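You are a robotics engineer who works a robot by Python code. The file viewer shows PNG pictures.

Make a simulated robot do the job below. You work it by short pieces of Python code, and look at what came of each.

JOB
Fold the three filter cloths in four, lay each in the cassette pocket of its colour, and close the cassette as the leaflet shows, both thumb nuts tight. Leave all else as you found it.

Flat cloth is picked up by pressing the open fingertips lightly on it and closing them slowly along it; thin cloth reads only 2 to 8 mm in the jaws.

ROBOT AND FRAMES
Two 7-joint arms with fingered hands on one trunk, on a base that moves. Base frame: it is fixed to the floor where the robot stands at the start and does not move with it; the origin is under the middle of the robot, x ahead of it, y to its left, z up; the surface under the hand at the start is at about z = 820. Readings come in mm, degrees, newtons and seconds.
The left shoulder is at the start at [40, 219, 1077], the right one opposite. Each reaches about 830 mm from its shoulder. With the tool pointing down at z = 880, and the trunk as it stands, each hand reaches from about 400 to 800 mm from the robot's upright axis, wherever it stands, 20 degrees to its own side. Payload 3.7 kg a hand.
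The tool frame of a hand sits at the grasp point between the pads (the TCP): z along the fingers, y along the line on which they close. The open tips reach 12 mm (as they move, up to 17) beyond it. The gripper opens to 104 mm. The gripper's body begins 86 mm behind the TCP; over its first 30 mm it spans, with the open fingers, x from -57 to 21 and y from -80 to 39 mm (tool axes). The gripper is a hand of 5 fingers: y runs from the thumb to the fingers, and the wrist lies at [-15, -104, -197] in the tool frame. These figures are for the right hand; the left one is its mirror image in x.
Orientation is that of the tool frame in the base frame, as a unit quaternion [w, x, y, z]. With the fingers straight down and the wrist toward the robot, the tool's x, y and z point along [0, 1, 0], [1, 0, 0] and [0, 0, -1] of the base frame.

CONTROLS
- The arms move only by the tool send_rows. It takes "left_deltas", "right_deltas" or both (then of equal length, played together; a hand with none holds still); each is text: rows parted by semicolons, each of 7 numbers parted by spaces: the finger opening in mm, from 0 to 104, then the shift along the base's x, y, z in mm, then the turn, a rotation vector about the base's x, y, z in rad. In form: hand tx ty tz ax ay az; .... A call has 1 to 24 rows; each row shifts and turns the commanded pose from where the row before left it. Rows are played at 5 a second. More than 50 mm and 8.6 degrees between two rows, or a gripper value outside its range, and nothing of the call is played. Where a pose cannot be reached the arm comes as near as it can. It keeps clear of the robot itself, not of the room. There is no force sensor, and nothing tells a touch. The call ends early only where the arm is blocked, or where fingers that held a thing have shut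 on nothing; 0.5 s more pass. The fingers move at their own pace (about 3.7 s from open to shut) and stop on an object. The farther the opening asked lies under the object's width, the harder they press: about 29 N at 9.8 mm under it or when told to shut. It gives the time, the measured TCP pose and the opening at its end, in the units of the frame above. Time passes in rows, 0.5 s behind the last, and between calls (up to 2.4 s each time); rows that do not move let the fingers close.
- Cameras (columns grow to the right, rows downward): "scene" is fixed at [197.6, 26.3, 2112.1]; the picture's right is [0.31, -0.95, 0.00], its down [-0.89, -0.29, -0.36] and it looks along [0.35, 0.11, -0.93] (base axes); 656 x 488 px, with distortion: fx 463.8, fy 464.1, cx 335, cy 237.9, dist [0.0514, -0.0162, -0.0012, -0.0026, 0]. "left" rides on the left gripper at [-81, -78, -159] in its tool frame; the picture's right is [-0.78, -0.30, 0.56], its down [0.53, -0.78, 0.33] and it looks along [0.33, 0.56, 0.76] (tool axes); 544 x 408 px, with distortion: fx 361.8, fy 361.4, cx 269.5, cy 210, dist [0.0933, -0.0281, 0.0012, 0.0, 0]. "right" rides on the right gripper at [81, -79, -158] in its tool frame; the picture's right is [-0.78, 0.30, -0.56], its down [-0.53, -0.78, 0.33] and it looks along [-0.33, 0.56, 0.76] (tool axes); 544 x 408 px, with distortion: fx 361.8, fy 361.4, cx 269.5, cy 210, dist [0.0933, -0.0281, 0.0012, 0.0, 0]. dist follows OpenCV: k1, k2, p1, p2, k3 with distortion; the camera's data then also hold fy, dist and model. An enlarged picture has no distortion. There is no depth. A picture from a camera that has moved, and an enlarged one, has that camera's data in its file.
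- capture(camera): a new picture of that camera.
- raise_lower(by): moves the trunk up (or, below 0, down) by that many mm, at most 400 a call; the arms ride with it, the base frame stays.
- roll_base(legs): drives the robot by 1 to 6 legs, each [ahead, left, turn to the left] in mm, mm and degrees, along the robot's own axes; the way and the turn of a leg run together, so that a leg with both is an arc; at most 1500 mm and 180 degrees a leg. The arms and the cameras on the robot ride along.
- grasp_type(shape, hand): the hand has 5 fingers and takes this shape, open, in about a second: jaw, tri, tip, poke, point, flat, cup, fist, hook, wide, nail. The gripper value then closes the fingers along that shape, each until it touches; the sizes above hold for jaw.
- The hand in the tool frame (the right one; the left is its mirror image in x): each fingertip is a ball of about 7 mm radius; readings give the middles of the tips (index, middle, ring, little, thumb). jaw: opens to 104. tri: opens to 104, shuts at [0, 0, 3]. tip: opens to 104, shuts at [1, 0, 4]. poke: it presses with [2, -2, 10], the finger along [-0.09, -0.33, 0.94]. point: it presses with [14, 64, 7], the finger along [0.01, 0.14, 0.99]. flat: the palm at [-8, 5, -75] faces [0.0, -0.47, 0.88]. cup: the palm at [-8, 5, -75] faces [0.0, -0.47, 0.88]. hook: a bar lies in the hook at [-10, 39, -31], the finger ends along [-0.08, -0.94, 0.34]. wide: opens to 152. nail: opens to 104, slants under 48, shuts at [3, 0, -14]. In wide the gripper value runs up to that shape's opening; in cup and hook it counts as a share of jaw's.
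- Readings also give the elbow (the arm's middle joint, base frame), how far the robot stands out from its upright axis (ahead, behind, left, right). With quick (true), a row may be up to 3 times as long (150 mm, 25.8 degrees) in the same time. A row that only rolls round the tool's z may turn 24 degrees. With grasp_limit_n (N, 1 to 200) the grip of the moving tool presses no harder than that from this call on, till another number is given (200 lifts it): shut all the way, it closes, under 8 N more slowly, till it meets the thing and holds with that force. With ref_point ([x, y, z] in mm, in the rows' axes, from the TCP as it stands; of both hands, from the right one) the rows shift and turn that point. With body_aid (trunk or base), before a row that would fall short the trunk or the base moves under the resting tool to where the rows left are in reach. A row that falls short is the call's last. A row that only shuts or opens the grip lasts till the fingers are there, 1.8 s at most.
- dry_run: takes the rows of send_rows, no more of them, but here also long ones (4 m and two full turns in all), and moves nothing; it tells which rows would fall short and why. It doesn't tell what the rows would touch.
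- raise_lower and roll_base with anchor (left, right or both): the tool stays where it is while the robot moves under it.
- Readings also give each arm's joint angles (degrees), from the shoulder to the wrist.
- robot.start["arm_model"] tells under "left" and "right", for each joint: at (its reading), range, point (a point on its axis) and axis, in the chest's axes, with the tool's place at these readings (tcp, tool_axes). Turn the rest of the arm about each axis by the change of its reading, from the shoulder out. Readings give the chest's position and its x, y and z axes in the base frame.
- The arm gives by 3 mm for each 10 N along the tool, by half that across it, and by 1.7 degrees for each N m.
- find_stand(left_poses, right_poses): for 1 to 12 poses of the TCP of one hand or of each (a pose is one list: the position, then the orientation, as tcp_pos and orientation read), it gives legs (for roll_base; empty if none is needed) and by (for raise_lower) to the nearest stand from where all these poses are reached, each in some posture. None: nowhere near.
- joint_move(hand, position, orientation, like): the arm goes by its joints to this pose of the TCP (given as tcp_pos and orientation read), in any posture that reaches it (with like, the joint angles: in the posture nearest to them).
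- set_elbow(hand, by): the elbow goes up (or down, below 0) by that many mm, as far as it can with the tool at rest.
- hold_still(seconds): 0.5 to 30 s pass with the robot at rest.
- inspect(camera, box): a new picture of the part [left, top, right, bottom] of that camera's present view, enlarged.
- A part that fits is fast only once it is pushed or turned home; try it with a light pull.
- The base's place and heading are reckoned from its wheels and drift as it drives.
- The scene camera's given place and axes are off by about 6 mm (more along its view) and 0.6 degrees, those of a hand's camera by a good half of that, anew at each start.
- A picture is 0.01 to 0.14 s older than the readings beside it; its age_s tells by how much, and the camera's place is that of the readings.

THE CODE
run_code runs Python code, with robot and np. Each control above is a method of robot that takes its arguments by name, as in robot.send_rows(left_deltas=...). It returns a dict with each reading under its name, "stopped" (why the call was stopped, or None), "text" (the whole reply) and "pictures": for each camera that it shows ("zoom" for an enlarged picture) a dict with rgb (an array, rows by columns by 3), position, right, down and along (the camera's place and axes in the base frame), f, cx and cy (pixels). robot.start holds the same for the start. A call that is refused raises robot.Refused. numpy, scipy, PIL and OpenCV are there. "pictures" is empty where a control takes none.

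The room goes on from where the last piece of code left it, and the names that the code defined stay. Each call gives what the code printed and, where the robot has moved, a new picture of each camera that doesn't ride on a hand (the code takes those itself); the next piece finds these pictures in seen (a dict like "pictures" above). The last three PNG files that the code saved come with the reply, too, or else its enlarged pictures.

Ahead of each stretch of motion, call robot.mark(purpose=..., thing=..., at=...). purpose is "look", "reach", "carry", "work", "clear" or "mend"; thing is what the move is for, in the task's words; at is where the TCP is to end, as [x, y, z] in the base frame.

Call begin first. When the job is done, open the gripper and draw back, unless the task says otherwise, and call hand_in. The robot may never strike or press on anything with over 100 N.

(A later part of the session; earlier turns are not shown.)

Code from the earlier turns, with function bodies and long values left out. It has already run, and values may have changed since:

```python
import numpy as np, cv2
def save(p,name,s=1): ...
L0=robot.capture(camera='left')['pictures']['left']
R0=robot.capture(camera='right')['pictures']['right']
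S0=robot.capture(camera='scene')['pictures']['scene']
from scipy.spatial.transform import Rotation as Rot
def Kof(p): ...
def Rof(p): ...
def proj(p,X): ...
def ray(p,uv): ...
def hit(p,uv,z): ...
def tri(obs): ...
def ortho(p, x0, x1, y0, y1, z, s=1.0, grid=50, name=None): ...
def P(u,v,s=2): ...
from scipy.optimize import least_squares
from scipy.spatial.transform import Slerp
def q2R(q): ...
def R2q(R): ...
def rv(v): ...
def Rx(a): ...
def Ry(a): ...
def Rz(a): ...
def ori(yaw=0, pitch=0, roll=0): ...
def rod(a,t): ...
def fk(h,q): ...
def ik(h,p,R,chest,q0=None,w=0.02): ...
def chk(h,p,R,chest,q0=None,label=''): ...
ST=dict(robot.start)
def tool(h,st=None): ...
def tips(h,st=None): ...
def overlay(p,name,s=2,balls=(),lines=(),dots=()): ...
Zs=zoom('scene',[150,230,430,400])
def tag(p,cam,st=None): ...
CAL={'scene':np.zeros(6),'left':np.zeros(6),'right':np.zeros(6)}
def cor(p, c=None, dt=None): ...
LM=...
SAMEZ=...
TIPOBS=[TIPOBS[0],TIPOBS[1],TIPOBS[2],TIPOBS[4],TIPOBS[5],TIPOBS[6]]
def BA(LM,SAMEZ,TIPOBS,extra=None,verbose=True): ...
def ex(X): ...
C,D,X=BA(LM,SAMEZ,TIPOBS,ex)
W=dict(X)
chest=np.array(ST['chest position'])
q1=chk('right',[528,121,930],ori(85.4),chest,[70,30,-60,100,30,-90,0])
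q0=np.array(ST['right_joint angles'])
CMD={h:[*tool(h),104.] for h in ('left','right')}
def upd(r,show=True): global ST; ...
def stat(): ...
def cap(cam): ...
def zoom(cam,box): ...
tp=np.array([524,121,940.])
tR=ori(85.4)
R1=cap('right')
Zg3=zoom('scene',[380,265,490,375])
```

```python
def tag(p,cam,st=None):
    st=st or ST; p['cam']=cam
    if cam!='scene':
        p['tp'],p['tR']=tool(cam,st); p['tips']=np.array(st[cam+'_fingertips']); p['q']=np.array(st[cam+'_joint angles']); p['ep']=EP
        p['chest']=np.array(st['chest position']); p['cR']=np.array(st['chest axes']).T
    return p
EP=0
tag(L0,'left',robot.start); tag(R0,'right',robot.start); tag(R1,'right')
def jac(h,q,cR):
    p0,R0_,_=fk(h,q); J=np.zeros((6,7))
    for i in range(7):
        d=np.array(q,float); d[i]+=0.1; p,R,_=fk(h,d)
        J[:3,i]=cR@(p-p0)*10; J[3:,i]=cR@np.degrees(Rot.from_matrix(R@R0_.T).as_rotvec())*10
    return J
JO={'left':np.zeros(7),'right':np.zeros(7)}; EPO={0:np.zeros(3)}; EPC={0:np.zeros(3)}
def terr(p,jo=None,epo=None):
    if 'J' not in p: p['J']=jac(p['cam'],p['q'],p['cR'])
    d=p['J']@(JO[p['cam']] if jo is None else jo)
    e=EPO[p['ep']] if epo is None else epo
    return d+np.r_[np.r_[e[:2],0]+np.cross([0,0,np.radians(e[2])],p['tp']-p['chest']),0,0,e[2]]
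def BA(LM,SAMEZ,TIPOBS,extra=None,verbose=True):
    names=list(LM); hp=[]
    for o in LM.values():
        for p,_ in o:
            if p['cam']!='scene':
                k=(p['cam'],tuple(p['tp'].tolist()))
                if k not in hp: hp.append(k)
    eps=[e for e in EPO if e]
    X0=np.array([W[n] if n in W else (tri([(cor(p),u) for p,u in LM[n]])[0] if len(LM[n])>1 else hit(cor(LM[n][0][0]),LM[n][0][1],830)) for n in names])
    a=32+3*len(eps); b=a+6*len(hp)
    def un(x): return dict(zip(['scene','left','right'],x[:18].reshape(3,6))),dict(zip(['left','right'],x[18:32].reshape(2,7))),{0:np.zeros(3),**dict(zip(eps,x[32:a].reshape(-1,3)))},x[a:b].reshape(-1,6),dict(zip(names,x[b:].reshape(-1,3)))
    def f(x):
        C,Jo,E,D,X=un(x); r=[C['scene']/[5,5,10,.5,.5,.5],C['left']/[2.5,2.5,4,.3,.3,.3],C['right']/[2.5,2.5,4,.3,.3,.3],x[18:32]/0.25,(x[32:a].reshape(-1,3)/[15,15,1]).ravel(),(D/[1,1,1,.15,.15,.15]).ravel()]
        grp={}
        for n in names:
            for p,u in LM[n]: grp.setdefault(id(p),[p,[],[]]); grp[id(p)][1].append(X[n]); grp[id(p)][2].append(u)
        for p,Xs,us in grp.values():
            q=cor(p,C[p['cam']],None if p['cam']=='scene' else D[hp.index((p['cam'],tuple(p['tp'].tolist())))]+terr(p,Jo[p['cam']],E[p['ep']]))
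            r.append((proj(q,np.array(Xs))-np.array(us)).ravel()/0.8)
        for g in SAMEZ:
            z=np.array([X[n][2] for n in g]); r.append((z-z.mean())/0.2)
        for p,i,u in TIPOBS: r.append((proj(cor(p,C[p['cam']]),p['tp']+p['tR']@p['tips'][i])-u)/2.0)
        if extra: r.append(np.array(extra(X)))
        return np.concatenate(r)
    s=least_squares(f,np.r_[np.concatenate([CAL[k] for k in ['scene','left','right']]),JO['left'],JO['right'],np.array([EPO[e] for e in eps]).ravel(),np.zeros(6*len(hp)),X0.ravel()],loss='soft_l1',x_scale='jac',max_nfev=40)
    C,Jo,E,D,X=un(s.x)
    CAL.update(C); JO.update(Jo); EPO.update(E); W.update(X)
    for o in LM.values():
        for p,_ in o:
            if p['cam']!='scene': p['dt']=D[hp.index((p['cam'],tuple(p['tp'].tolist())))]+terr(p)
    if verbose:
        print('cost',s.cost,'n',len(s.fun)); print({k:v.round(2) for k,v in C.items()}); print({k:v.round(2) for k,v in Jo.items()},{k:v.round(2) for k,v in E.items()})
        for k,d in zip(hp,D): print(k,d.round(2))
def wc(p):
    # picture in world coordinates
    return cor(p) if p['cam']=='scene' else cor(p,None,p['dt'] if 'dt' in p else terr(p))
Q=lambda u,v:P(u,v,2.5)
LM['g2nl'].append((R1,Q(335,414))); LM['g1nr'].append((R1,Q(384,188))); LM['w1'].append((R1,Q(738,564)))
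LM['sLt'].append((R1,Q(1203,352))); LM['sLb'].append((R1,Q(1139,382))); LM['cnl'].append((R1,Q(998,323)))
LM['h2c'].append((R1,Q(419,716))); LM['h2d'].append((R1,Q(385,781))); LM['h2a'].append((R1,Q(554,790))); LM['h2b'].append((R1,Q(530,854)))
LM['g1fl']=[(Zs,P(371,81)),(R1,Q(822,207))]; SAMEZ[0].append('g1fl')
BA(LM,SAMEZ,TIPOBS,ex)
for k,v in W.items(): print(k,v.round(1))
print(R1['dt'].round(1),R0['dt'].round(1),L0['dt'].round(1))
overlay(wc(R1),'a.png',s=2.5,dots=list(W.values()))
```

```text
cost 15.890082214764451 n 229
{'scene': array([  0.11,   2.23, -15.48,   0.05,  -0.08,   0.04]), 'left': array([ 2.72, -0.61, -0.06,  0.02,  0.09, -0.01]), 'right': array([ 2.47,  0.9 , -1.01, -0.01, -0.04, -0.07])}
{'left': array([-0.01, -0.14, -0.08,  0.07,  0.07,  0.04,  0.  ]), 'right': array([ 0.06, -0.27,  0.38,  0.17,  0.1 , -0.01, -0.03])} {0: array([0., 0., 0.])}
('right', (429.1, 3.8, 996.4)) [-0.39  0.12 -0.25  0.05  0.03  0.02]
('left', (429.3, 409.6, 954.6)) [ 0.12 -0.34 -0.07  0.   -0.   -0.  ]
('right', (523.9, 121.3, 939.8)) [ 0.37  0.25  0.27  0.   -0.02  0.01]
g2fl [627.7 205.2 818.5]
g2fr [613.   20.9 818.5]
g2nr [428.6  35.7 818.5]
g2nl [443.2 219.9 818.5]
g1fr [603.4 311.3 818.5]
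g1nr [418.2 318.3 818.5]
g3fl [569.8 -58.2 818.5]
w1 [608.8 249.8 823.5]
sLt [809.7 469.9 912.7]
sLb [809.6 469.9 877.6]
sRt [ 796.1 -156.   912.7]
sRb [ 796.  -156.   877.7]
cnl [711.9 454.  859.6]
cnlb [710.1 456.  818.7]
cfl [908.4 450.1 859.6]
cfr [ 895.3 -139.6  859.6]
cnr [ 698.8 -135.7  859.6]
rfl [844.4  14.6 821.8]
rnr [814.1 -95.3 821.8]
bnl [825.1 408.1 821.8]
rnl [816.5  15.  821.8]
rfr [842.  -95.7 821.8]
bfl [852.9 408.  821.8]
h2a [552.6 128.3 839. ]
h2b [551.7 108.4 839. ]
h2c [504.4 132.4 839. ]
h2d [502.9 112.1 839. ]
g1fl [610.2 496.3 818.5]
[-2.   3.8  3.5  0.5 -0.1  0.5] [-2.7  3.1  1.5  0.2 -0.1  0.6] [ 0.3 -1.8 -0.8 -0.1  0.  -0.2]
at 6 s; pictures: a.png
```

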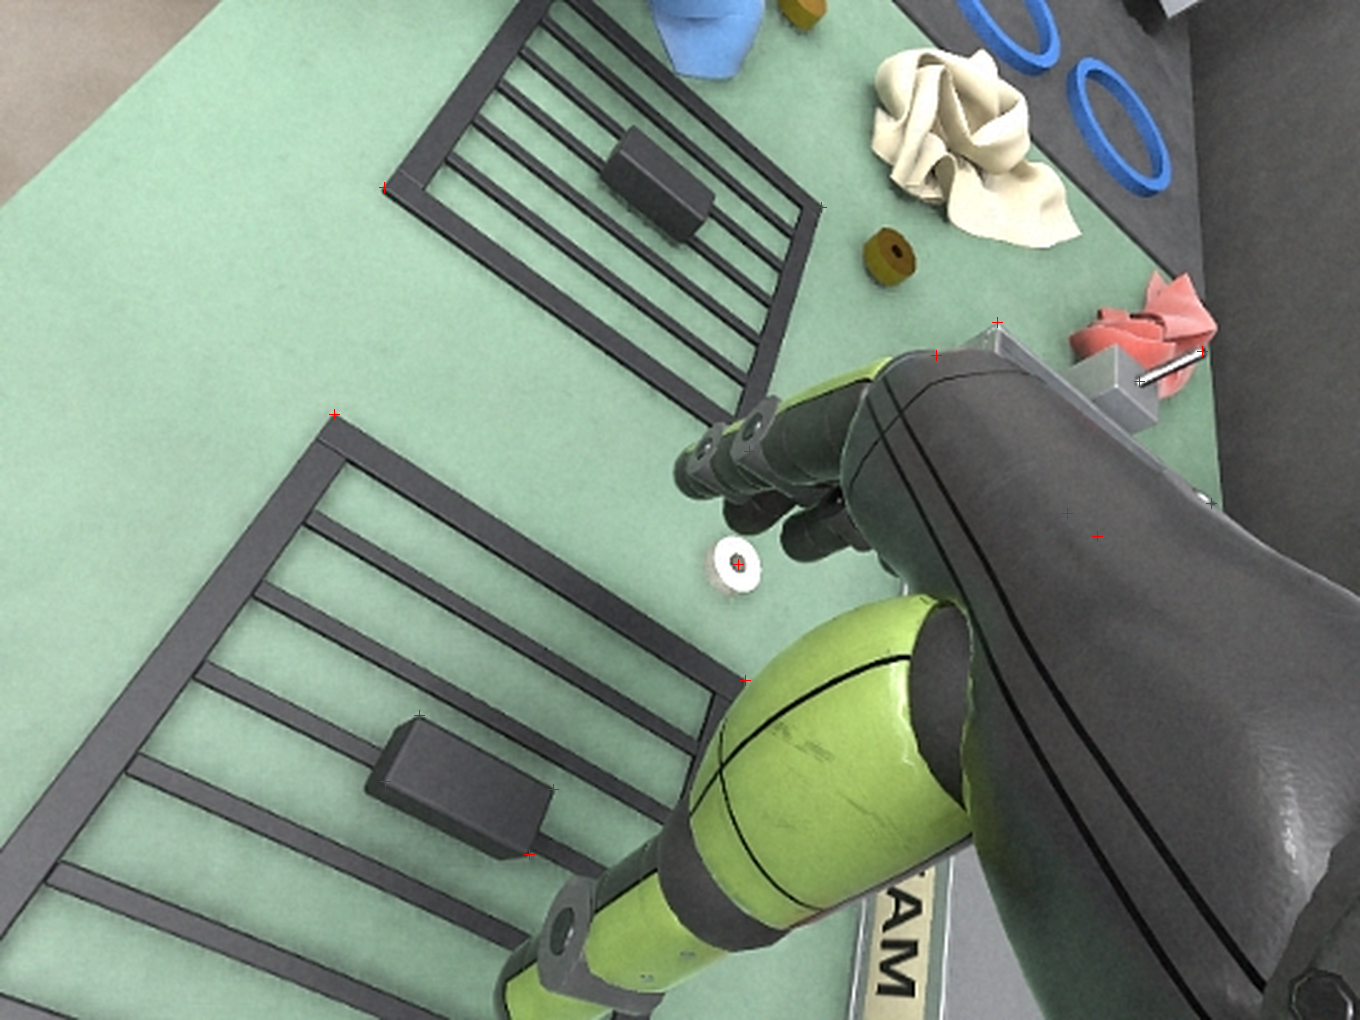

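```python
from scipy.interpolate import PchipInterpolator, CubicHermiteSpline
def _spl(t,Y,tt):
    Y=np.array(Y,float); d=PchipInterpolator(t,Y).derivative()(t) if len(t)>2 else np.zeros_like(Y)
    s0=(Y[1]-Y[0])/(t[1]-t[0]); s1=(Y[-1]-Y[-2])/(t[-1]-t[-2])
    d[0]=0.5*s0; d[-1]=0.3*s1
    return CubicHermiteSpline(t,Y,d)(tt)
def plan(keys,ns,lin=False):
    # keys: {hand:[(p,R,g),...]} (None keeps the last); ns rows per leg; returns poses per row
    out={}; t=np.r_[0,np.cumsum(ns)]; tt=np.arange(1,t[-1]+1)
    for h,ks in keys.items():
        K=[tuple(CMD[h])]
        for k in ks: K.append(tuple(K[-1][i] if k[i] is None else k[i] for i in range(3)))
        Ps=np.array([k[0] for k in K],float)
        pp=np.stack([np.interp(tt,t,Ps[:,i]) for i in range(3)],1) if lin else _spl(t,Ps,tt)
        ang=np.r_[0,np.cumsum([Rot.from_matrix(b[1]@a[1].T).magnitude()+1e-6 for a,b in zip(K[:-1],K[1:])])]
        aa=np.clip(np.interp(tt,t,ang) if lin else _spl(t,ang,tt),0,ang[-1])
        RR=Slerp(ang,Rot.from_matrix(np.array([k[1] for k in K])))(aa).as_matrix()
        gg=[K[np.searchsorted(t,x)][2] for x in tt]
        out[h]=list(zip(pp,RR,gg))
    return out
def rows(h,seq,start=None):
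    p,R=(start or CMD[h])[:2]; o=[]
    for pp,RR,g in seq:
        o.append([g,*(pp-p),*Rot.from_matrix(RR@R.T).as_rotvec()]); p,R=pp,RR
    return np.array(o)
def txt(a): return '; '.join('%.1f %.2f %.2f %.2f %.5f %.5f %.5f'%tuple(r) for r in a)
def fitplan(keys,ns,lin=False,vmax=47,wmax=8.3):
    ns=list(ns)
    for it in range(80):
        pl=plan(keys,ns,lin); bad=set(); t=np.cumsum(ns)
        for h in pl:
            a=rows(h,pl[h]); m=(np.linalg.norm(a[:,1:4],axis=1)>vmax)|(np.degrees(np.linalg.norm(a[:,4:],axis=1))>wmax)
            bad|={int(np.searchsorted(t,i+1)) for i in np.where(m)[0]}
        if not bad: return pl
        for b in bad: ns[b]+=1
    raise Exception('no fit')
def dry(pl):
    n=len(next(iter(pl.values()))); k=int(np.ceil(n/24)); idx=sorted(set(list(range(k-1,n,k))+[n-1]))[-24:]
    t=robot.dry_run(**{h+'_deltas':txt(rows(h,[pl[h][i] for i in idx])) for h in pl})['text']
    return '\n'.join(l for l in t.split('\n') if 'fingertips' not in l)
def play(pl,show=True,**kw):
    n=len(next(iter(pl.values()))); k=int(np.ceil(n/24)); e=np.linspace(0,n,k+1).round().astype(int)
    for a,b in zip(e[:-1],e[1:]):
        r=robot.send_rows(**{h+'_deltas':txt(rows(h,pl[h][a:b])) for h in pl},**kw)
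        for h in pl: CMD[h]=list(pl[h][b-1])
        upd(r,False)
        if r.get('stopped'):
            print(r['text'][:600])
            for h in pl: CMD[h][:2]=tool(h)
            break
    if show: stat()
    return r
def go(ns,left=None,right=None,lin=False,test=False,force=False,show=True,**kw):
    keys={h:k for h,k in (('left',left),('right',right)) if k}
    pl=fitplan(keys,ns,lin); d=dry(pl)
    if test or ('short' in d and not force):
        print('NOT MOVED' if not test else 'test',len(next(iter(pl.values()))),'rows:',d)
        if not test: raise Exception('would fall short')
        return pl
    return play(pl,show,**kw)
def terr_at(h,p,R):
    ch=np.array(ST['chest position']); cR=np.array(ST['chest axes']).T
    q,e,_=ik(h,ch+cR.T@(np.array(p,float)-ch),cR.T@R,ch,ST[h+'_joint angles'])
    return terr({'cam':h,'q':q,'cR':cR,'ep':EP,'tp':np.array(p,float),'chest':ch})
def T(h,p,R,g=None):
    d=terr_at(h,p,R); return (np.array(p,float)-d[:3],rv(-np.radians(d[3:]))@R,g)
def truepose(h):
    p,R=tool(h); d=terr(tag({},h)); return p+d[:3],rv(np.radians(d[3:]))@R
TIPLOG=[]
def logtips(h):
    t=np.array(ST[h+'_fingertips']); TIPLOG.append((h,ST[h+'_shape'],ST[h+'_grip_width'],t)); print(h,ST[h+'_shape'],ST[h+'_grip_width'],t.tolist())
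k=T('right',[524.1,120.7,841],ori(85.4),40); print(k[0])
robot.mark(purpose='reach',thing='middle grid',at=k[0].round().tolist())
r=go([12],right=[k]); logtips('right')
R2=cap('right'); overlay(wc(R2),'a.png',s=2,balls=[(truepose('right')[0]+truepose('right')[1]@t,7) for t in R2['tips']],dots=list(W.values()))
```

```text
[525.9855967  116.69921044 837.40336451]
left [429.3 409.4 954.7] err [ 0.  -0.2  0.1] [-0.1  0.1  0. ] w 103.5 q [28, 58, 10, 116, 61, -103, 18]
right [526.  116.3 837.1] err [ 0.  -0.4 -0.3] [-0.1 -0.1  0. ] w 39.7 q [77, 4, -74, 62, 90, -65, -33]
t 8.8 chest [2.0, 2.3, 1077.1] base [4.2, -3.5, -0.1]
right jaw 39.7 [[6.0, 27.0, 4.9], [-10.4, 27.0, 4.5], [-27.2, 28.1, -0.2], [-42.2, 29.7, -12.4], [0.2, -28.4, 2.8]]
at 9 s; pictures: scene, a.png
```

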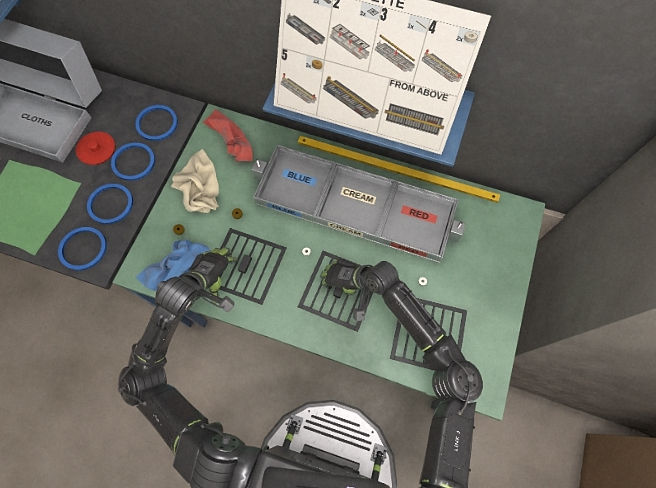

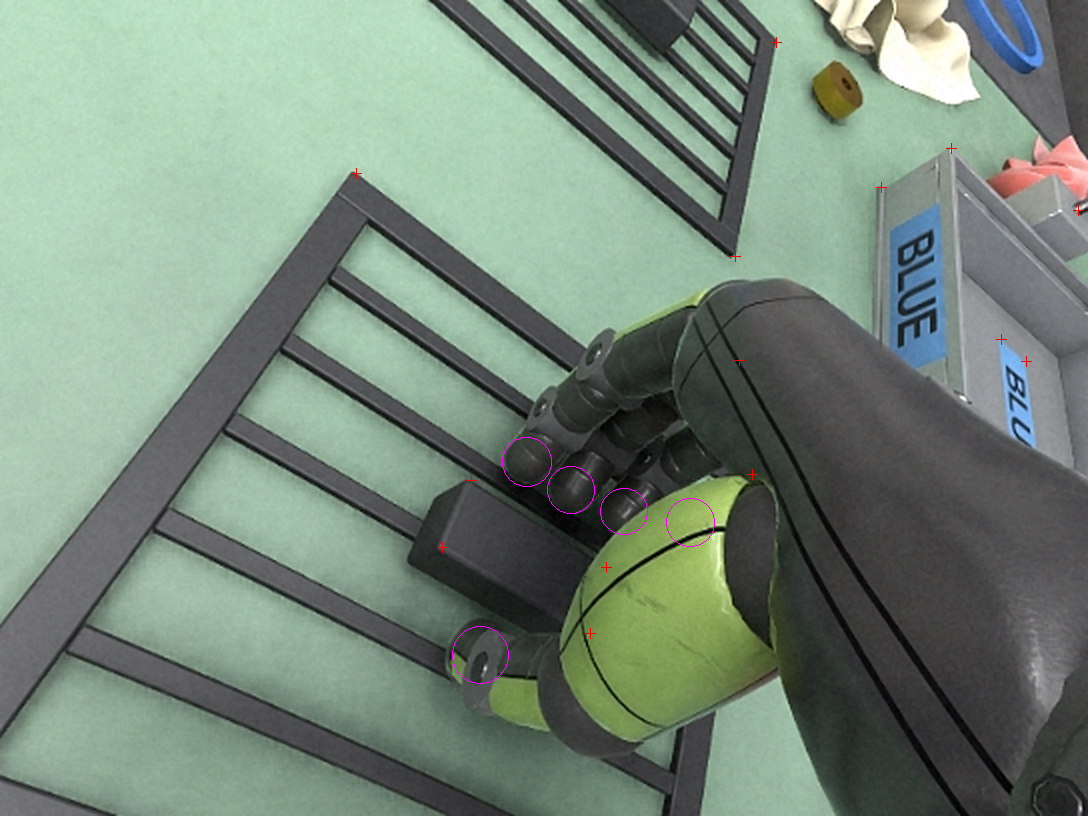

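```python
p=CMD['right'][0].copy()
r=go([2,1],right=[(p+[0,0,-7],None,36),(None,None,0)],grasp_limit_n=20); logtips('right')
robot.mark(purpose='carry',thing='middle grid',at=[700,-288,832])
r=go([4],right=[(p+[0,0,45],None,0)]); logtips('right')
R3=cap('right'); save(R3,'a.png',2)
```

```text
left [429.3 409.5 954.7] err [ 0.  -0.1  0.1] [-0.1  0.1  0. ] w 103.5 q [28, 58, 10, 116, 61, -103, 18]
right [525.8 116.6 831.3] err [-0.2 -0.1  0.9] [ 0.  -0.1  0. ] w 5.3 q [76, 4, -74, 62, 89, -64, -33]
t 11.5 chest [1.8, 2.3, 1077.2] base [4.2, -3.5, -0.1]
right jaw 5.3 [[12.8, 5.0, 5.7], [-10.2, 6.5, 5.1], [-26.6, 6.8, -0.3], [-41.5, 2.0, -11.7], [2.4, -24.6, 4.1]]
left [429.4 409.6 954.6] err [0.1 0.  0. ] [-0.1  0.1  0. ] w 103.5 q [28, 58, 10, 116, 61, -103, 18]
right [525.2 116.7 882.8] err [-0.8  0.   0.4] [ 0.  -0.1  0. ] w 5.0 q [81, 4, -73, 63, 92, -68, -30]
t 12.8 chest [2.1, 2.5, 1076.4] base [4.2, -3.5, -0.1]
right jaw 5.0 [[9.3, 6.2, 4.9], [-10.7, 6.6, 4.2], [-28.3, 7.8, 0.8], [-41.5, 2.0, -11.7], [0.6, -25.1, 3.8]]
at 13 s; pictures: scene, a.png
```

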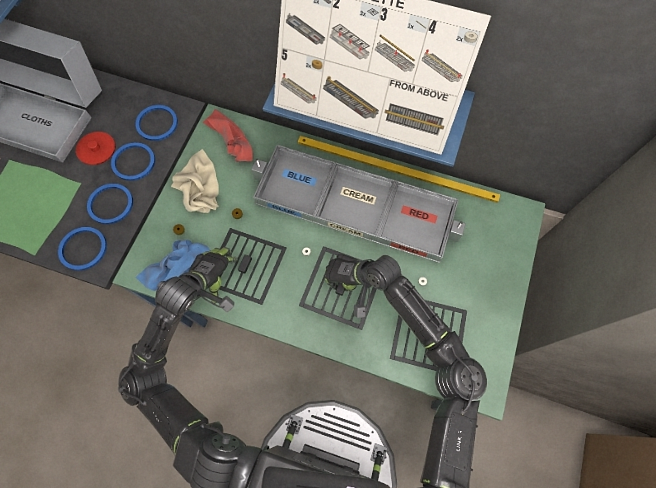

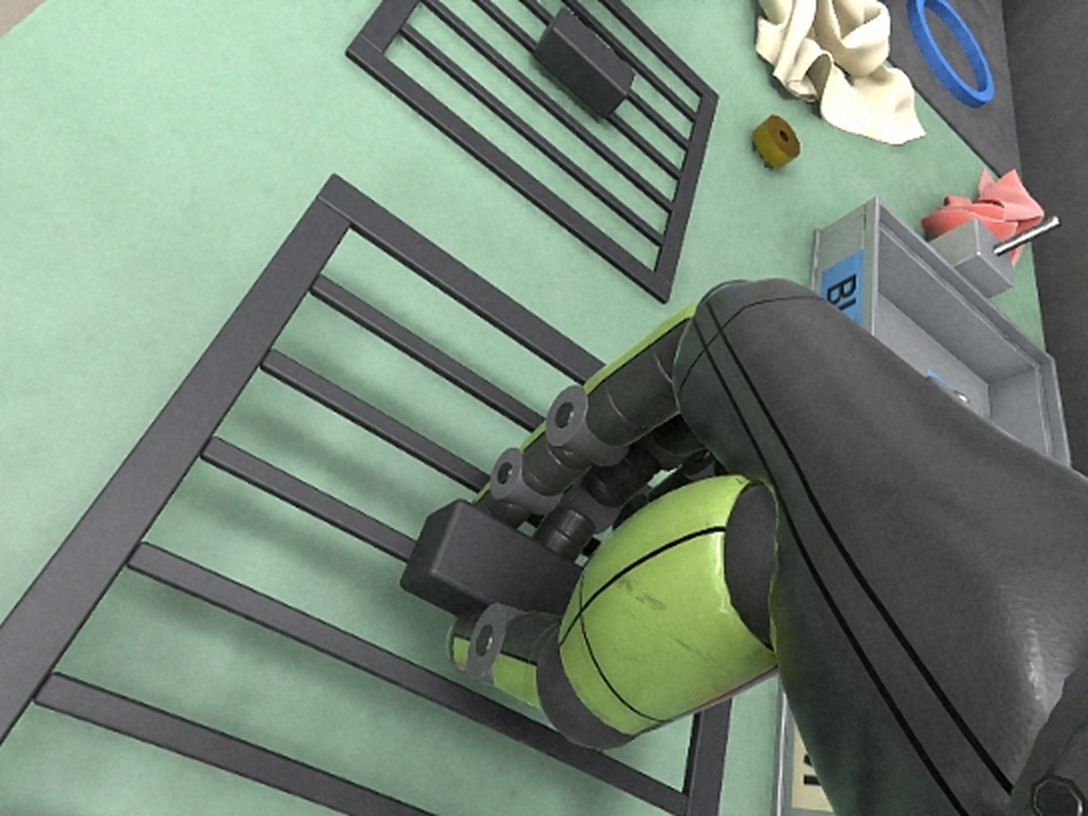

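```python
Zt=zoom('scene',[400,170,560,350])
ortho(wc(Zt),520,1000,-450,-80,815,2.2,name='a.png')
```

```text
at 13 s; pictures: a.png
```

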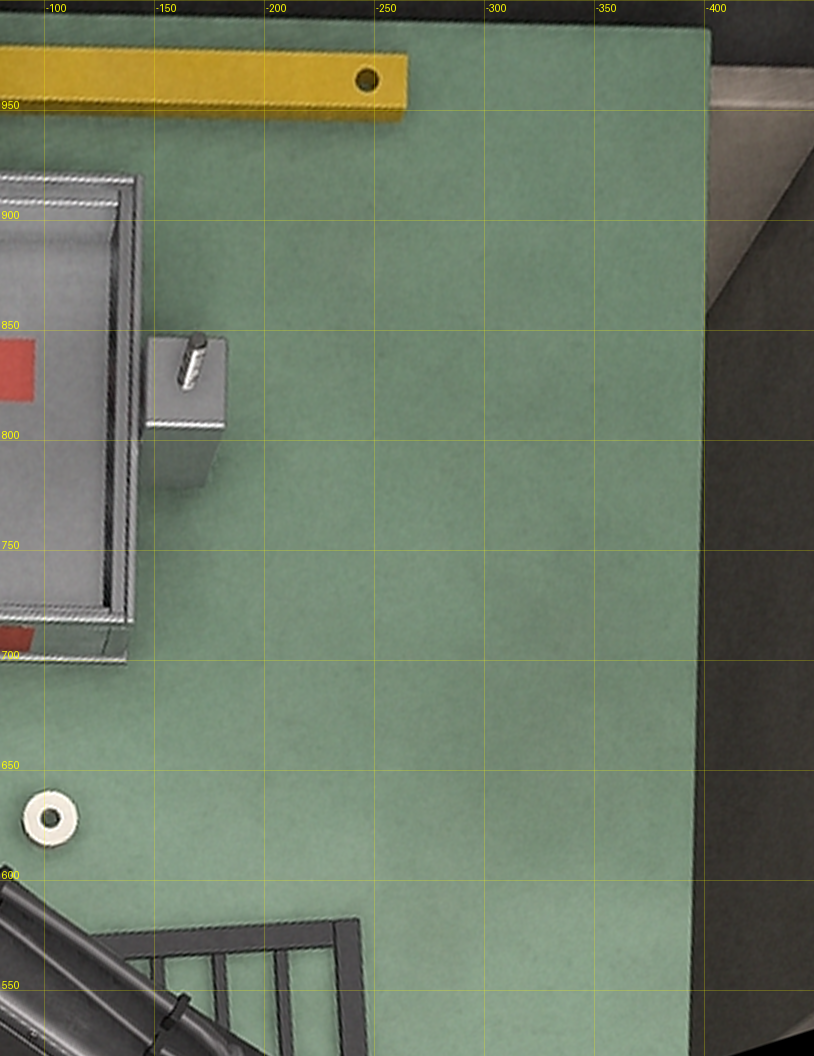

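```python
print(hit(wc(S0),(515,355),0),hit(wc(S0),(565,215),0),hit(wc(S0),(570,432),0))
k=T('right',[709,-286,835.0],ori(-1.3),0); print(k[0])
r=go([6,6,3,5],right=[(np.array([545,-90,890]),ori(45),0),(np.array([640,-275,885]),ori(2),0),(k[0]+[0,0,35],k[1],0),k]); logtips('right')
R4=cap('right'); save(R4,'a.png',2)
```

```text
[ 694.1889674  -652.51367819    0.        ] [1446.92522028 -770.52505866    0.        ] [ 453.67161923 -919.92354478    0.        ]
[ 707.91430021 -291.05724015  832.22806572]
left [429.4 409.1 954.9] err [ 0.1 -0.5  0.3] [-0.1  0.1  0. ] w 103.5 q [28, 59, 10, 116, 61, -103, 18]
right [ 707.8 -291.6  832. ] err [-0.1 -0.5 -0.2] [0.1 0.1 0.2] w 5.0 q [80, 32, -76, 50, 64, -56, 22]
t 17.4 chest [2.1, 0.6, 1075.3] base [4.2, -3.5, -0.1]
right jaw 5.0 [[4.4, 6.9, 5.0], [-11.0, 5.6, 4.2], [-26.8, 4.8, 0.8], [-41.5, 2.0, -11.7], [0.5, -23.8, 3.7]]
at 17 s; pictures: scene, a.png
```

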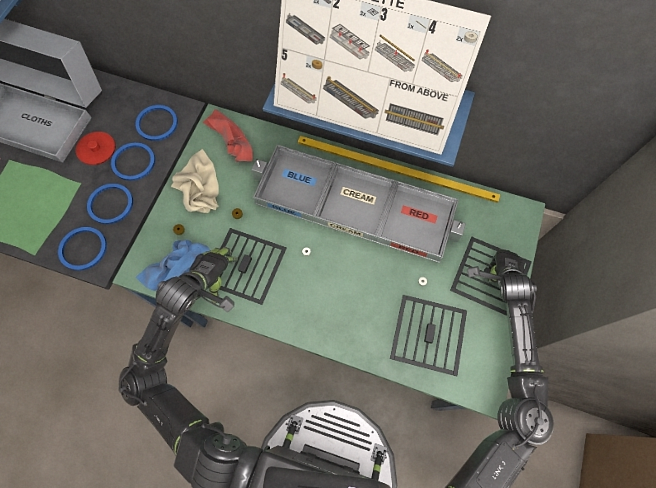

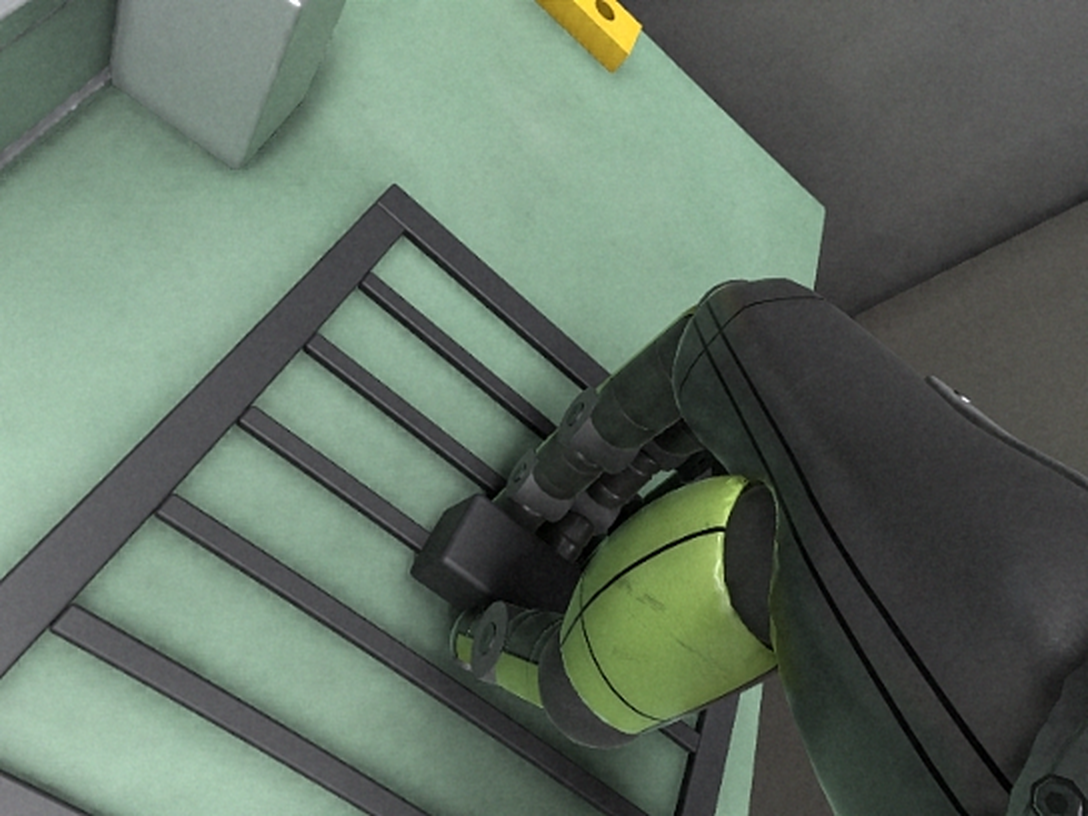

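```python
robot.mark(purpose='clear',thing='middle grid',at=[480,-190,1010])
p=CMD['right'][0].copy()
r=go([1],right=[(p+[0,0,-1],None,46)],show=False)
r=go([4],right=[(None,None,46)],show=False); logtips('right')
r=go([4,7],right=[(p+[0,0,60],None,46),(np.array([480,-190,1010.]),ori(20,10),46)])
Zk=zoom('scene',[470,170,570,250]); save(Zk,'a.png',2)
Zg=zoom('scene',[440,225,550,325]); save(Zg,'b.png',2)
```

```text
right jaw 45.6 [[5.6, 30.6, 3.2], [-10.9, 29.9, 4.3], [-27.1, 31.8, -0.2], [-43.6, 31.6, -12.7], [-0.4, -31.3, 3.3]]
left [429.2 409.2 954.9] err [-0.1 -0.4  0.3] [-0.1  0.1  0. ] w 103.5 q [28, 58, 10, 116, 61, -103, 18]
right [ 478.8 -190.5 1010.9] err [-1.2 -0.5  0.9] [-0.2 -0.3 -0.1] w 45.6 q [90, 61, -66, 121, 71, -74, 42]
t 22.3 chest [1.1, 0.5, 1076.0] base [4.2, -3.5, -0.1]
at 22 s; pictures: scene, a.png, b.png
```

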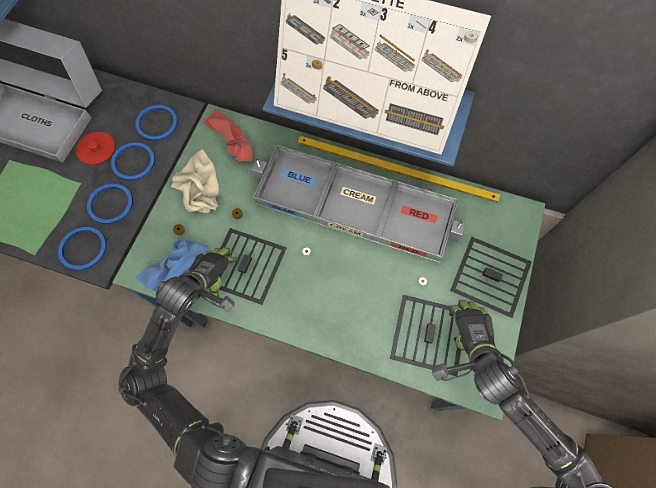

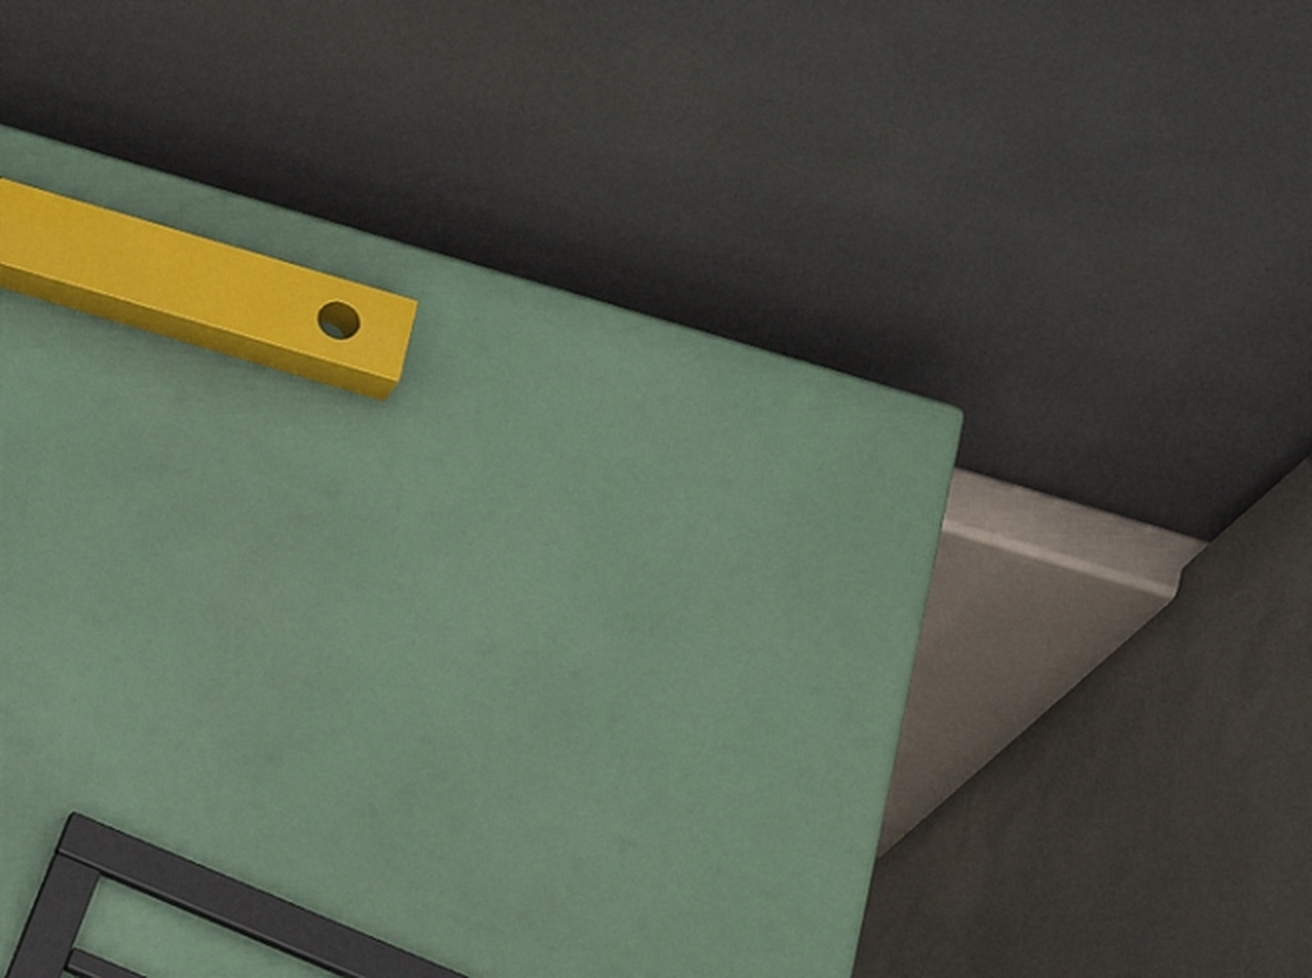

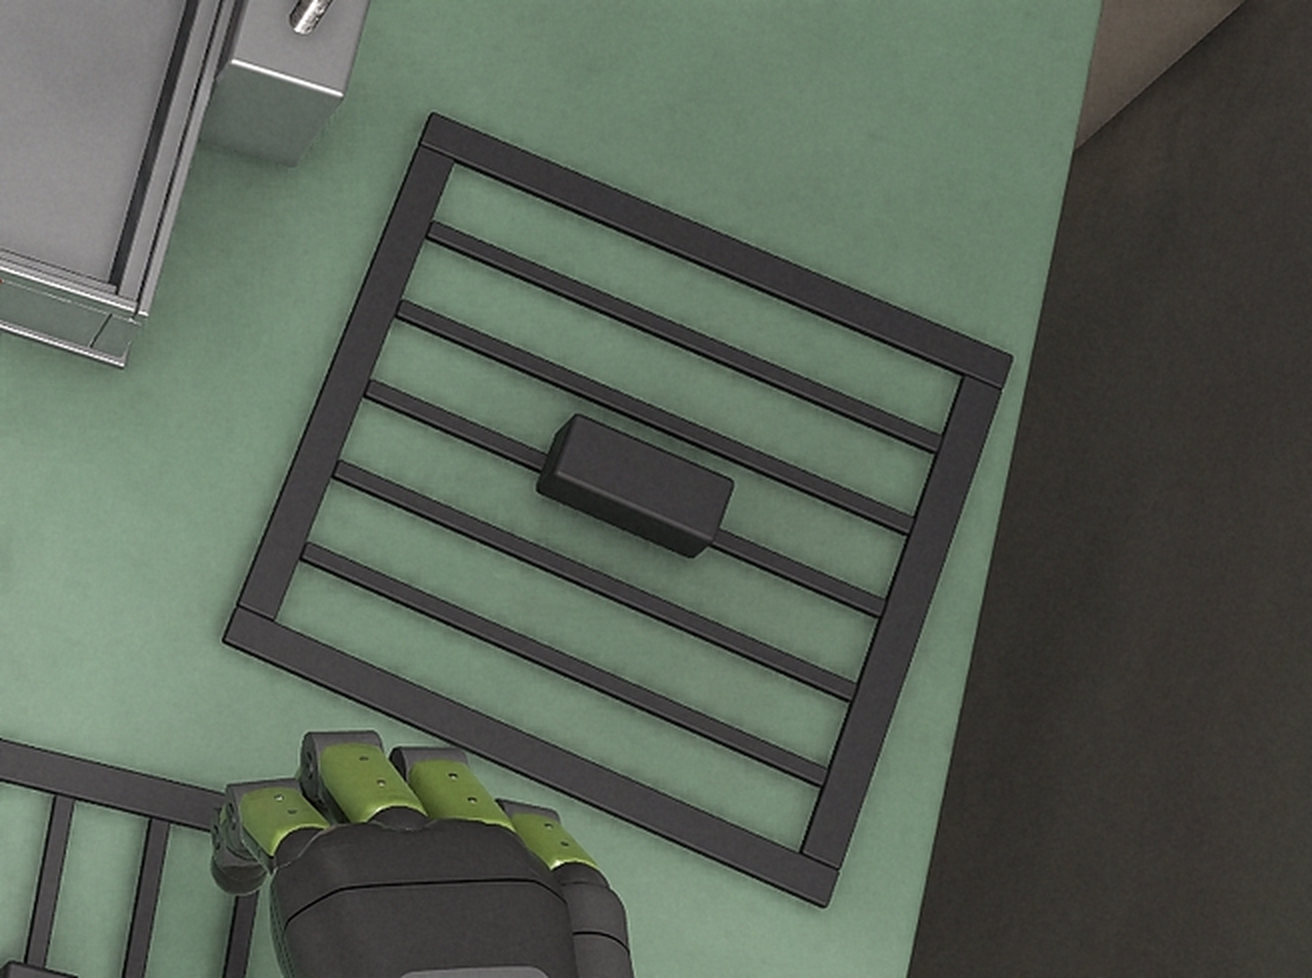

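```python
LM['tfr']=[(Zk,P(964,410)),(R4,P(826,207))]
LM['bfr']=[(Zk,P(418,300)),(R4,P(642,27))]
LM['bnrb']=[(Zk,P(386,402)),(R4,P(612,71))]
LM['bhR']=[(Zk,P(338,320)),(R4,P(605,8))]
LM['pRb']=[(Zg,P(296,165)),(R4,P(238,168))]
SAMEZ+= [['tfr','bnrb','pRb'],['bfr','bhR']]
LM['g2nl'].append((R2,P(355,172))); LM['g1fr'].append((R2,P(735,257))); LM['g1fl'].append((R2,P(774,41))); LM['cnl'].append((R2,P(951,149))); LM['bnl'].append((R2,P(1000,341))); LM['bfl'].append((R2,P(1025,363)))
BA(LM,SAMEZ,TIPOBS,ex)
for k in ['tfr','bfr','bnrb','bhR','pRb','g1fr','w1','cnlb','rfl','cnl','sLb','sLt']: print(k,W[k].round(1))
Zb2=zoom('scene',[125,225,215,300])
ortho(wc(Zb2),340,600,480,760,816,3.5,grid=20,name='a.png')
```

```text
cost 18.574287067224482 n 278
{'scene': array([ -0.57,   2.97, -12.49,   0.04,  -0.08,   0.08]), 'left': array([ 2.7 , -0.6 , -0.57,  0.02,  0.1 ,  0.  ]), 'right': array([ 2.32,  0.53, -0.99, -0.11, -0.  , -0.04])}
{'left': array([-0.01, -0.14, -0.08,  0.07,  0.08,  0.04, -0.  ]), 'right': array([ 0.08, -0.35,  0.43,  0.16,  0.15, -0.01,  0.  ])} {0: array([0., 0., 0.])}
('right', (429.1, 3.8, 996.4)) [-0.5   0.04 -0.15  0.05  0.02 -0.  ]
('left', (429.3, 409.6, 954.6)) [ 0.1  -0.34 -0.03  0.    0.   -0.01]
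('right', (523.9, 121.3, 939.8)) [ 0.16  0.09  0.12 -0.01 -0.    0.01]
('right', (526.0, 116.3, 837.1)) [ 0.17  0.1  -0.    0.03 -0.05  0.03]
('right', (707.8, -291.6, 832.0)) [ 0.14  0.11  0.03  0.01  0.03 -0.04]
tfr [ 984.1 -401.8  815.3]
bfr [ 966.1 -261.9  826.2]
bnrb [ 941.7 -261.5  815.3]
bhR [ 954.5 -243.5  826.3]
pRb [ 777.1 -172.5  815.3]
g1fr [602.  311.  820.1]
w1 [607.4 249.8 825.1]
cnlb [708.5 455.2 820.1]
rfl [842.1  15.2 822.9]
cnl [710.3 453.2 860.9]
sLb [807.6 468.9 878.9]
sLt [807.7 468.9 913.8]
at 22 s; pictures: a.png
```

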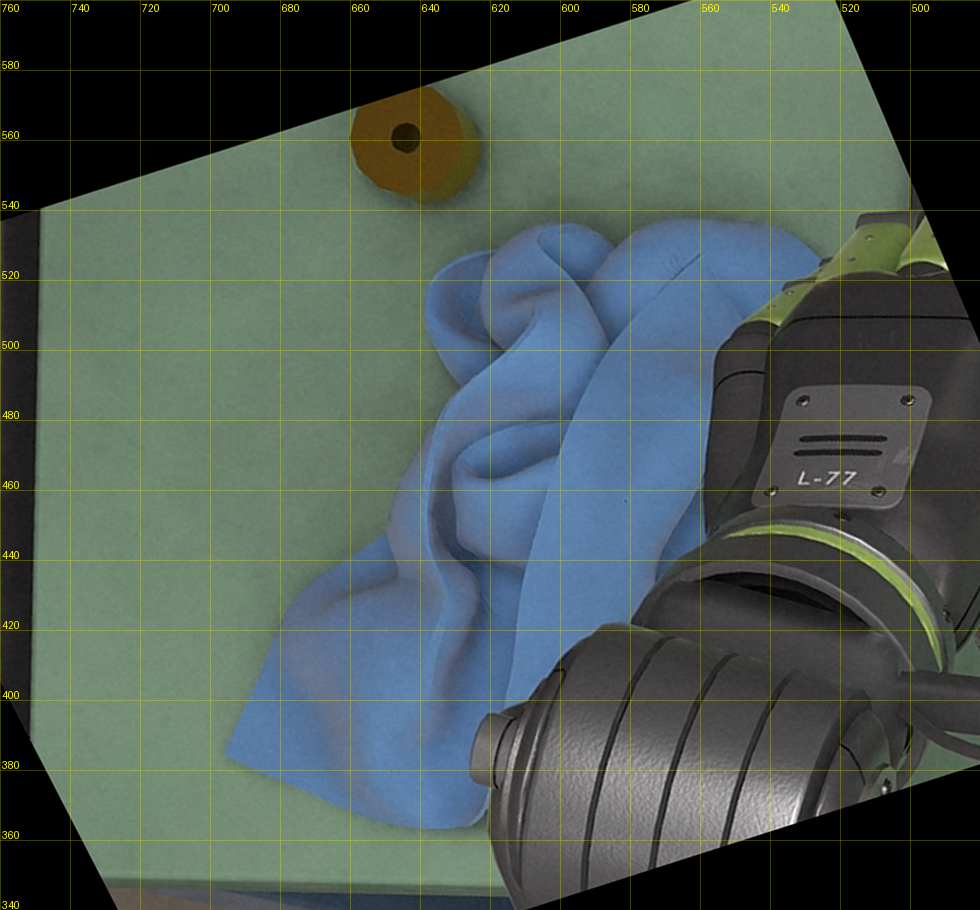

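```python
ZT=815.3
qL=[60,40,-55,105,45,-85,45]
for chest in ([0,125,1076],[40,125,1076],[40,125,1150],[0,125,1150]):
    print(chest)
    chk('left',[430,235,845],ori(0,30),chest,qL)
    chk('left',[430,235,845],ori(-30,20),chest,qL)
    chk('left',[690,235,860],ori(0,0),chest,qL)
    chk('left',[520,200,1230],ori(0,20),chest,qL)
    chk('left',[520,200,1230],ori(-60,40),chest,qL)
    chk('right',[520,170,990],ori(70,70),chest,qL)
    chk('left',[810,354,950],ori(0,20),chest,qL)
    chk('left',[390,690,828],ori(-67,0),chest,qL)
    chk('left',[848,517,828],ori(0,20),chest,qL)
```

```text
[0, 125, 1076]
 left [430, 235, 845] err 0.0 q [ 29.  35. -57. 140. -16. -91.  62.] marg 4 j4 elb [177. 511. 846.]
 left [430, 235, 845] err 0.0 q [ 41.  55. -55. 136.  28. -59.  46.] marg 8 j4 elb [176. 593. 939.]
 left [690, 235, 860] err 0.0 q [ 77.  16. -66.  57.  46. -70.  39.] marg 39 j2 elb [ 343.  410. 1016.]
 left [520, 200, 1230] err 0.0 q [ 113.   22.  -61.   91.   59. -103.   57.] marg 12 j6 elb [ 310.  447. 1206.]
 left [520, 200, 1230] err 0.0 q [ 88.  36. -36.  90.  95. -66.  -5.] marg 49 j6 elb [ 304.  517. 1083.]
 right [520, 170, 990] err 0.0 q [ 39.  23. -37.  96. 126. -29. -72.] marg 38 j5 elb [ 239. -209.  857.]
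 left [810, 354, 950] err 0.0 q [ 87.  11. -59.  22.  51. -41.  11.] marg 20 j4 elb [ 353.  388. 1070.]
 left [390, 690, 828] err 0.0 q [ 47.  78. -44.  56. 118. -90. -92.] marg 25 j6 elb [ 106.  650. 1034.]
 left [848, 517, 828] err 61.6 q [ 78.  19. -61.   8.  85. -23. -26.] marg 6 j4 elb [ 340.  428. 1025.]
[40, 125, 1076]
 left [430, 235, 845] err 9.0 q [ 19.  31. -54. 144. -24. -93.  56.] marg 0 j4 elb [181. 492. 816.]
 left [430, 235, 845] err 0.0 q [ 38.  58. -56. 143.  23. -62.  51.] marg 1 j4 elb [199. 603. 941.]
 left [690, 235, 860] err 0.0 q [ 74.  22. -67.  73.  44. -76.  46.] marg 39 j6 elb [ 371.  443. 1005.]
 left [520, 200, 1230] err 0.0 q [ 122.   27.  -69.   99.   69. -101.   65.] marg 14 j6 elb [ 321.  470. 1238.]
 left [520, 200, 1230] err 0.0 q [ 86.  39. -34.  99.  95. -66.   2.] marg 45 j4 elb [ 334.  532. 1078.]
 right [520, 170, 990] err 0.0 q [ 35.  26. -38. 106. 120. -24. -67.] marg 38 j4 elb [ 258. -226.  848.]
 left [810, 354, 950] err 0.0 q [ 80.  25. -61.  52.  43. -51.  28.] marg 48 j2 elb [ 372.  459. 1038.]
 left [390, 690, 828] err 0.0 q [  9.  85. -12.  66. 124. -87. -93.] marg 28 j6 elb [ 103.  658. 1049.]
 left [848, 517, 828] err 26.7 q [ 78.  20. -62.   8.  90. -26. -29.] marg 6 j4 elb [ 378.  435. 1025.]
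[40, 125, 1150]
 left [430, 235, 845] err 0.0 q [ 12.  37. -60. 136. -33. -81.  67.] marg 8 j4 elb [144. 518. 894.]
 left [430, 235, 845] err 0.0 q [ 21.  54. -52. 136.  11. -53.  47.] marg 8 j4 elb [160. 591. 971.]
 left [690, 235, 860] err 0.0 q [ 71.  22. -75.  70.  43. -66.  51.] marg 45 j2 elb [ 365.  444. 1059.]
 left [520, 200, 1230] err 0.0 q [ 114.   31.  -71.  111.   64. -100.   73.] marg 15 j6 elb [ 335.  487. 1271.]
 left [520, 200, 1230] err 0.0 q [ 72.  41. -30. 108.  90. -63.   0.] marg 36 j4 elb [ 319.  542. 1091.]
 right [520, 170, 990] err 0.0 q [ 22.  16. -26.  99. 116. -38. -78.] marg 39 j2 elb [ 211. -174.  872.]
 left [810, 354, 950] err 0.0 q [ 74.  25. -64.  51.  40. -43.  32.] marg 48 j2 elb [ 366.  459. 1081.]
 left [390, 690, 828] err 0.0 q [  16.   80.  -26.   61.  124.  -81. -100.] marg 34 j6 elb [ 114.  653. 1094.]
 left [848, 517, 828] err 41.8 q [ 72.  20. -68.   8. 102. -19. -36.] marg 6 j4 elb [ 371.  432. 1063.]
[0, 125, 1150]
 left [430, 235, 845] err 0.0 q [ 20.  37. -60. 131. -26. -79.  69.] marg 13 j4 elb [137. 518. 905.]
 left [430, 235, 845] err 0.0 q [ 27.  52. -53. 129.  17. -50.  43.] marg 15 j4 elb [144. 582. 971.]
 left [690, 235, 860] err 0.0 q [ 72.  15. -72.  54.  45. -61.  42.] marg 38 j2 elb [ 337.  406. 1063.]
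 left [520, 200, 1230] err 0.0 q [ 103.   26.  -60.  103.   53. -104.   63.] marg 11 j6 elb [ 323.  463. 1226.]
 left [520, 200, 1230] err 0.0 q [ 74.  38. -32.  99.  91. -62.  -7.] marg 45 j4 elb [ 291.  528. 1097.]
 right [520, 170, 990] err 0.0 q [ 55.  35. -74.  89.  23.  29.  40.] marg 55 j4 elb [ 264. -260.  997.]
 left [810, 354, 950] err 0.0 q [ 81.  10. -60.  18.  51. -33.  11.] marg 16 j4 elb [ 351.  382. 1110.]
 left [390, 690, 828] err 0.0 q [ 34.  71. -33.  51. 113. -87. -98.] marg 28 j6 elb [ 116.  639. 1069.]
 left [848, 517, 828] err 76.7 q [ 73.  19. -84.   8. 116. -16. -33.] marg 6 j4 elb [ 333.  425. 1065.]
at 22 s; pictures: none, as the robot has not moved
```

```python
def sync():
    for h in CMD: CMD[h][:2]=tool(h)
def newep():
    global EP
    e=max(EPO)+1; EPO[e]=EPO[EP].copy(); EP=e
robot.mark(purpose='reach',thing='blue cloth',at=[390,688,827])
r=robot.raise_lower(by=55); upd(r,False)
r=robot.roll_base(legs=[[31,123,0]]); upd(r,False); sync(); newep(); stat()
L1=cap('left'); R5=cap('right')
overlay(wc(L1),'a.png',s=2,dots=list(W.values())); overlay(wc(R5),'b.png',s=2,dots=list(W.values()))
```

```text
left [ 460.9  528.2 1009.7] err [0. 0. 0.] [0. 0. 0.] w 103.5 q [28, 58, 10, 116, 61, -103, 17]
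right [ 509.6  -71.4 1065.3] err [0. 0. 0.] [0. 0. 0.] w 45.6 q [90, 61, -67, 121, 71, -74, 42]
t 25.4 chest [32.1, 120.8, 1131.4] base [33.2, 122.1, 0.1]
at 25 s; pictures: scene, a.png, b.png
```

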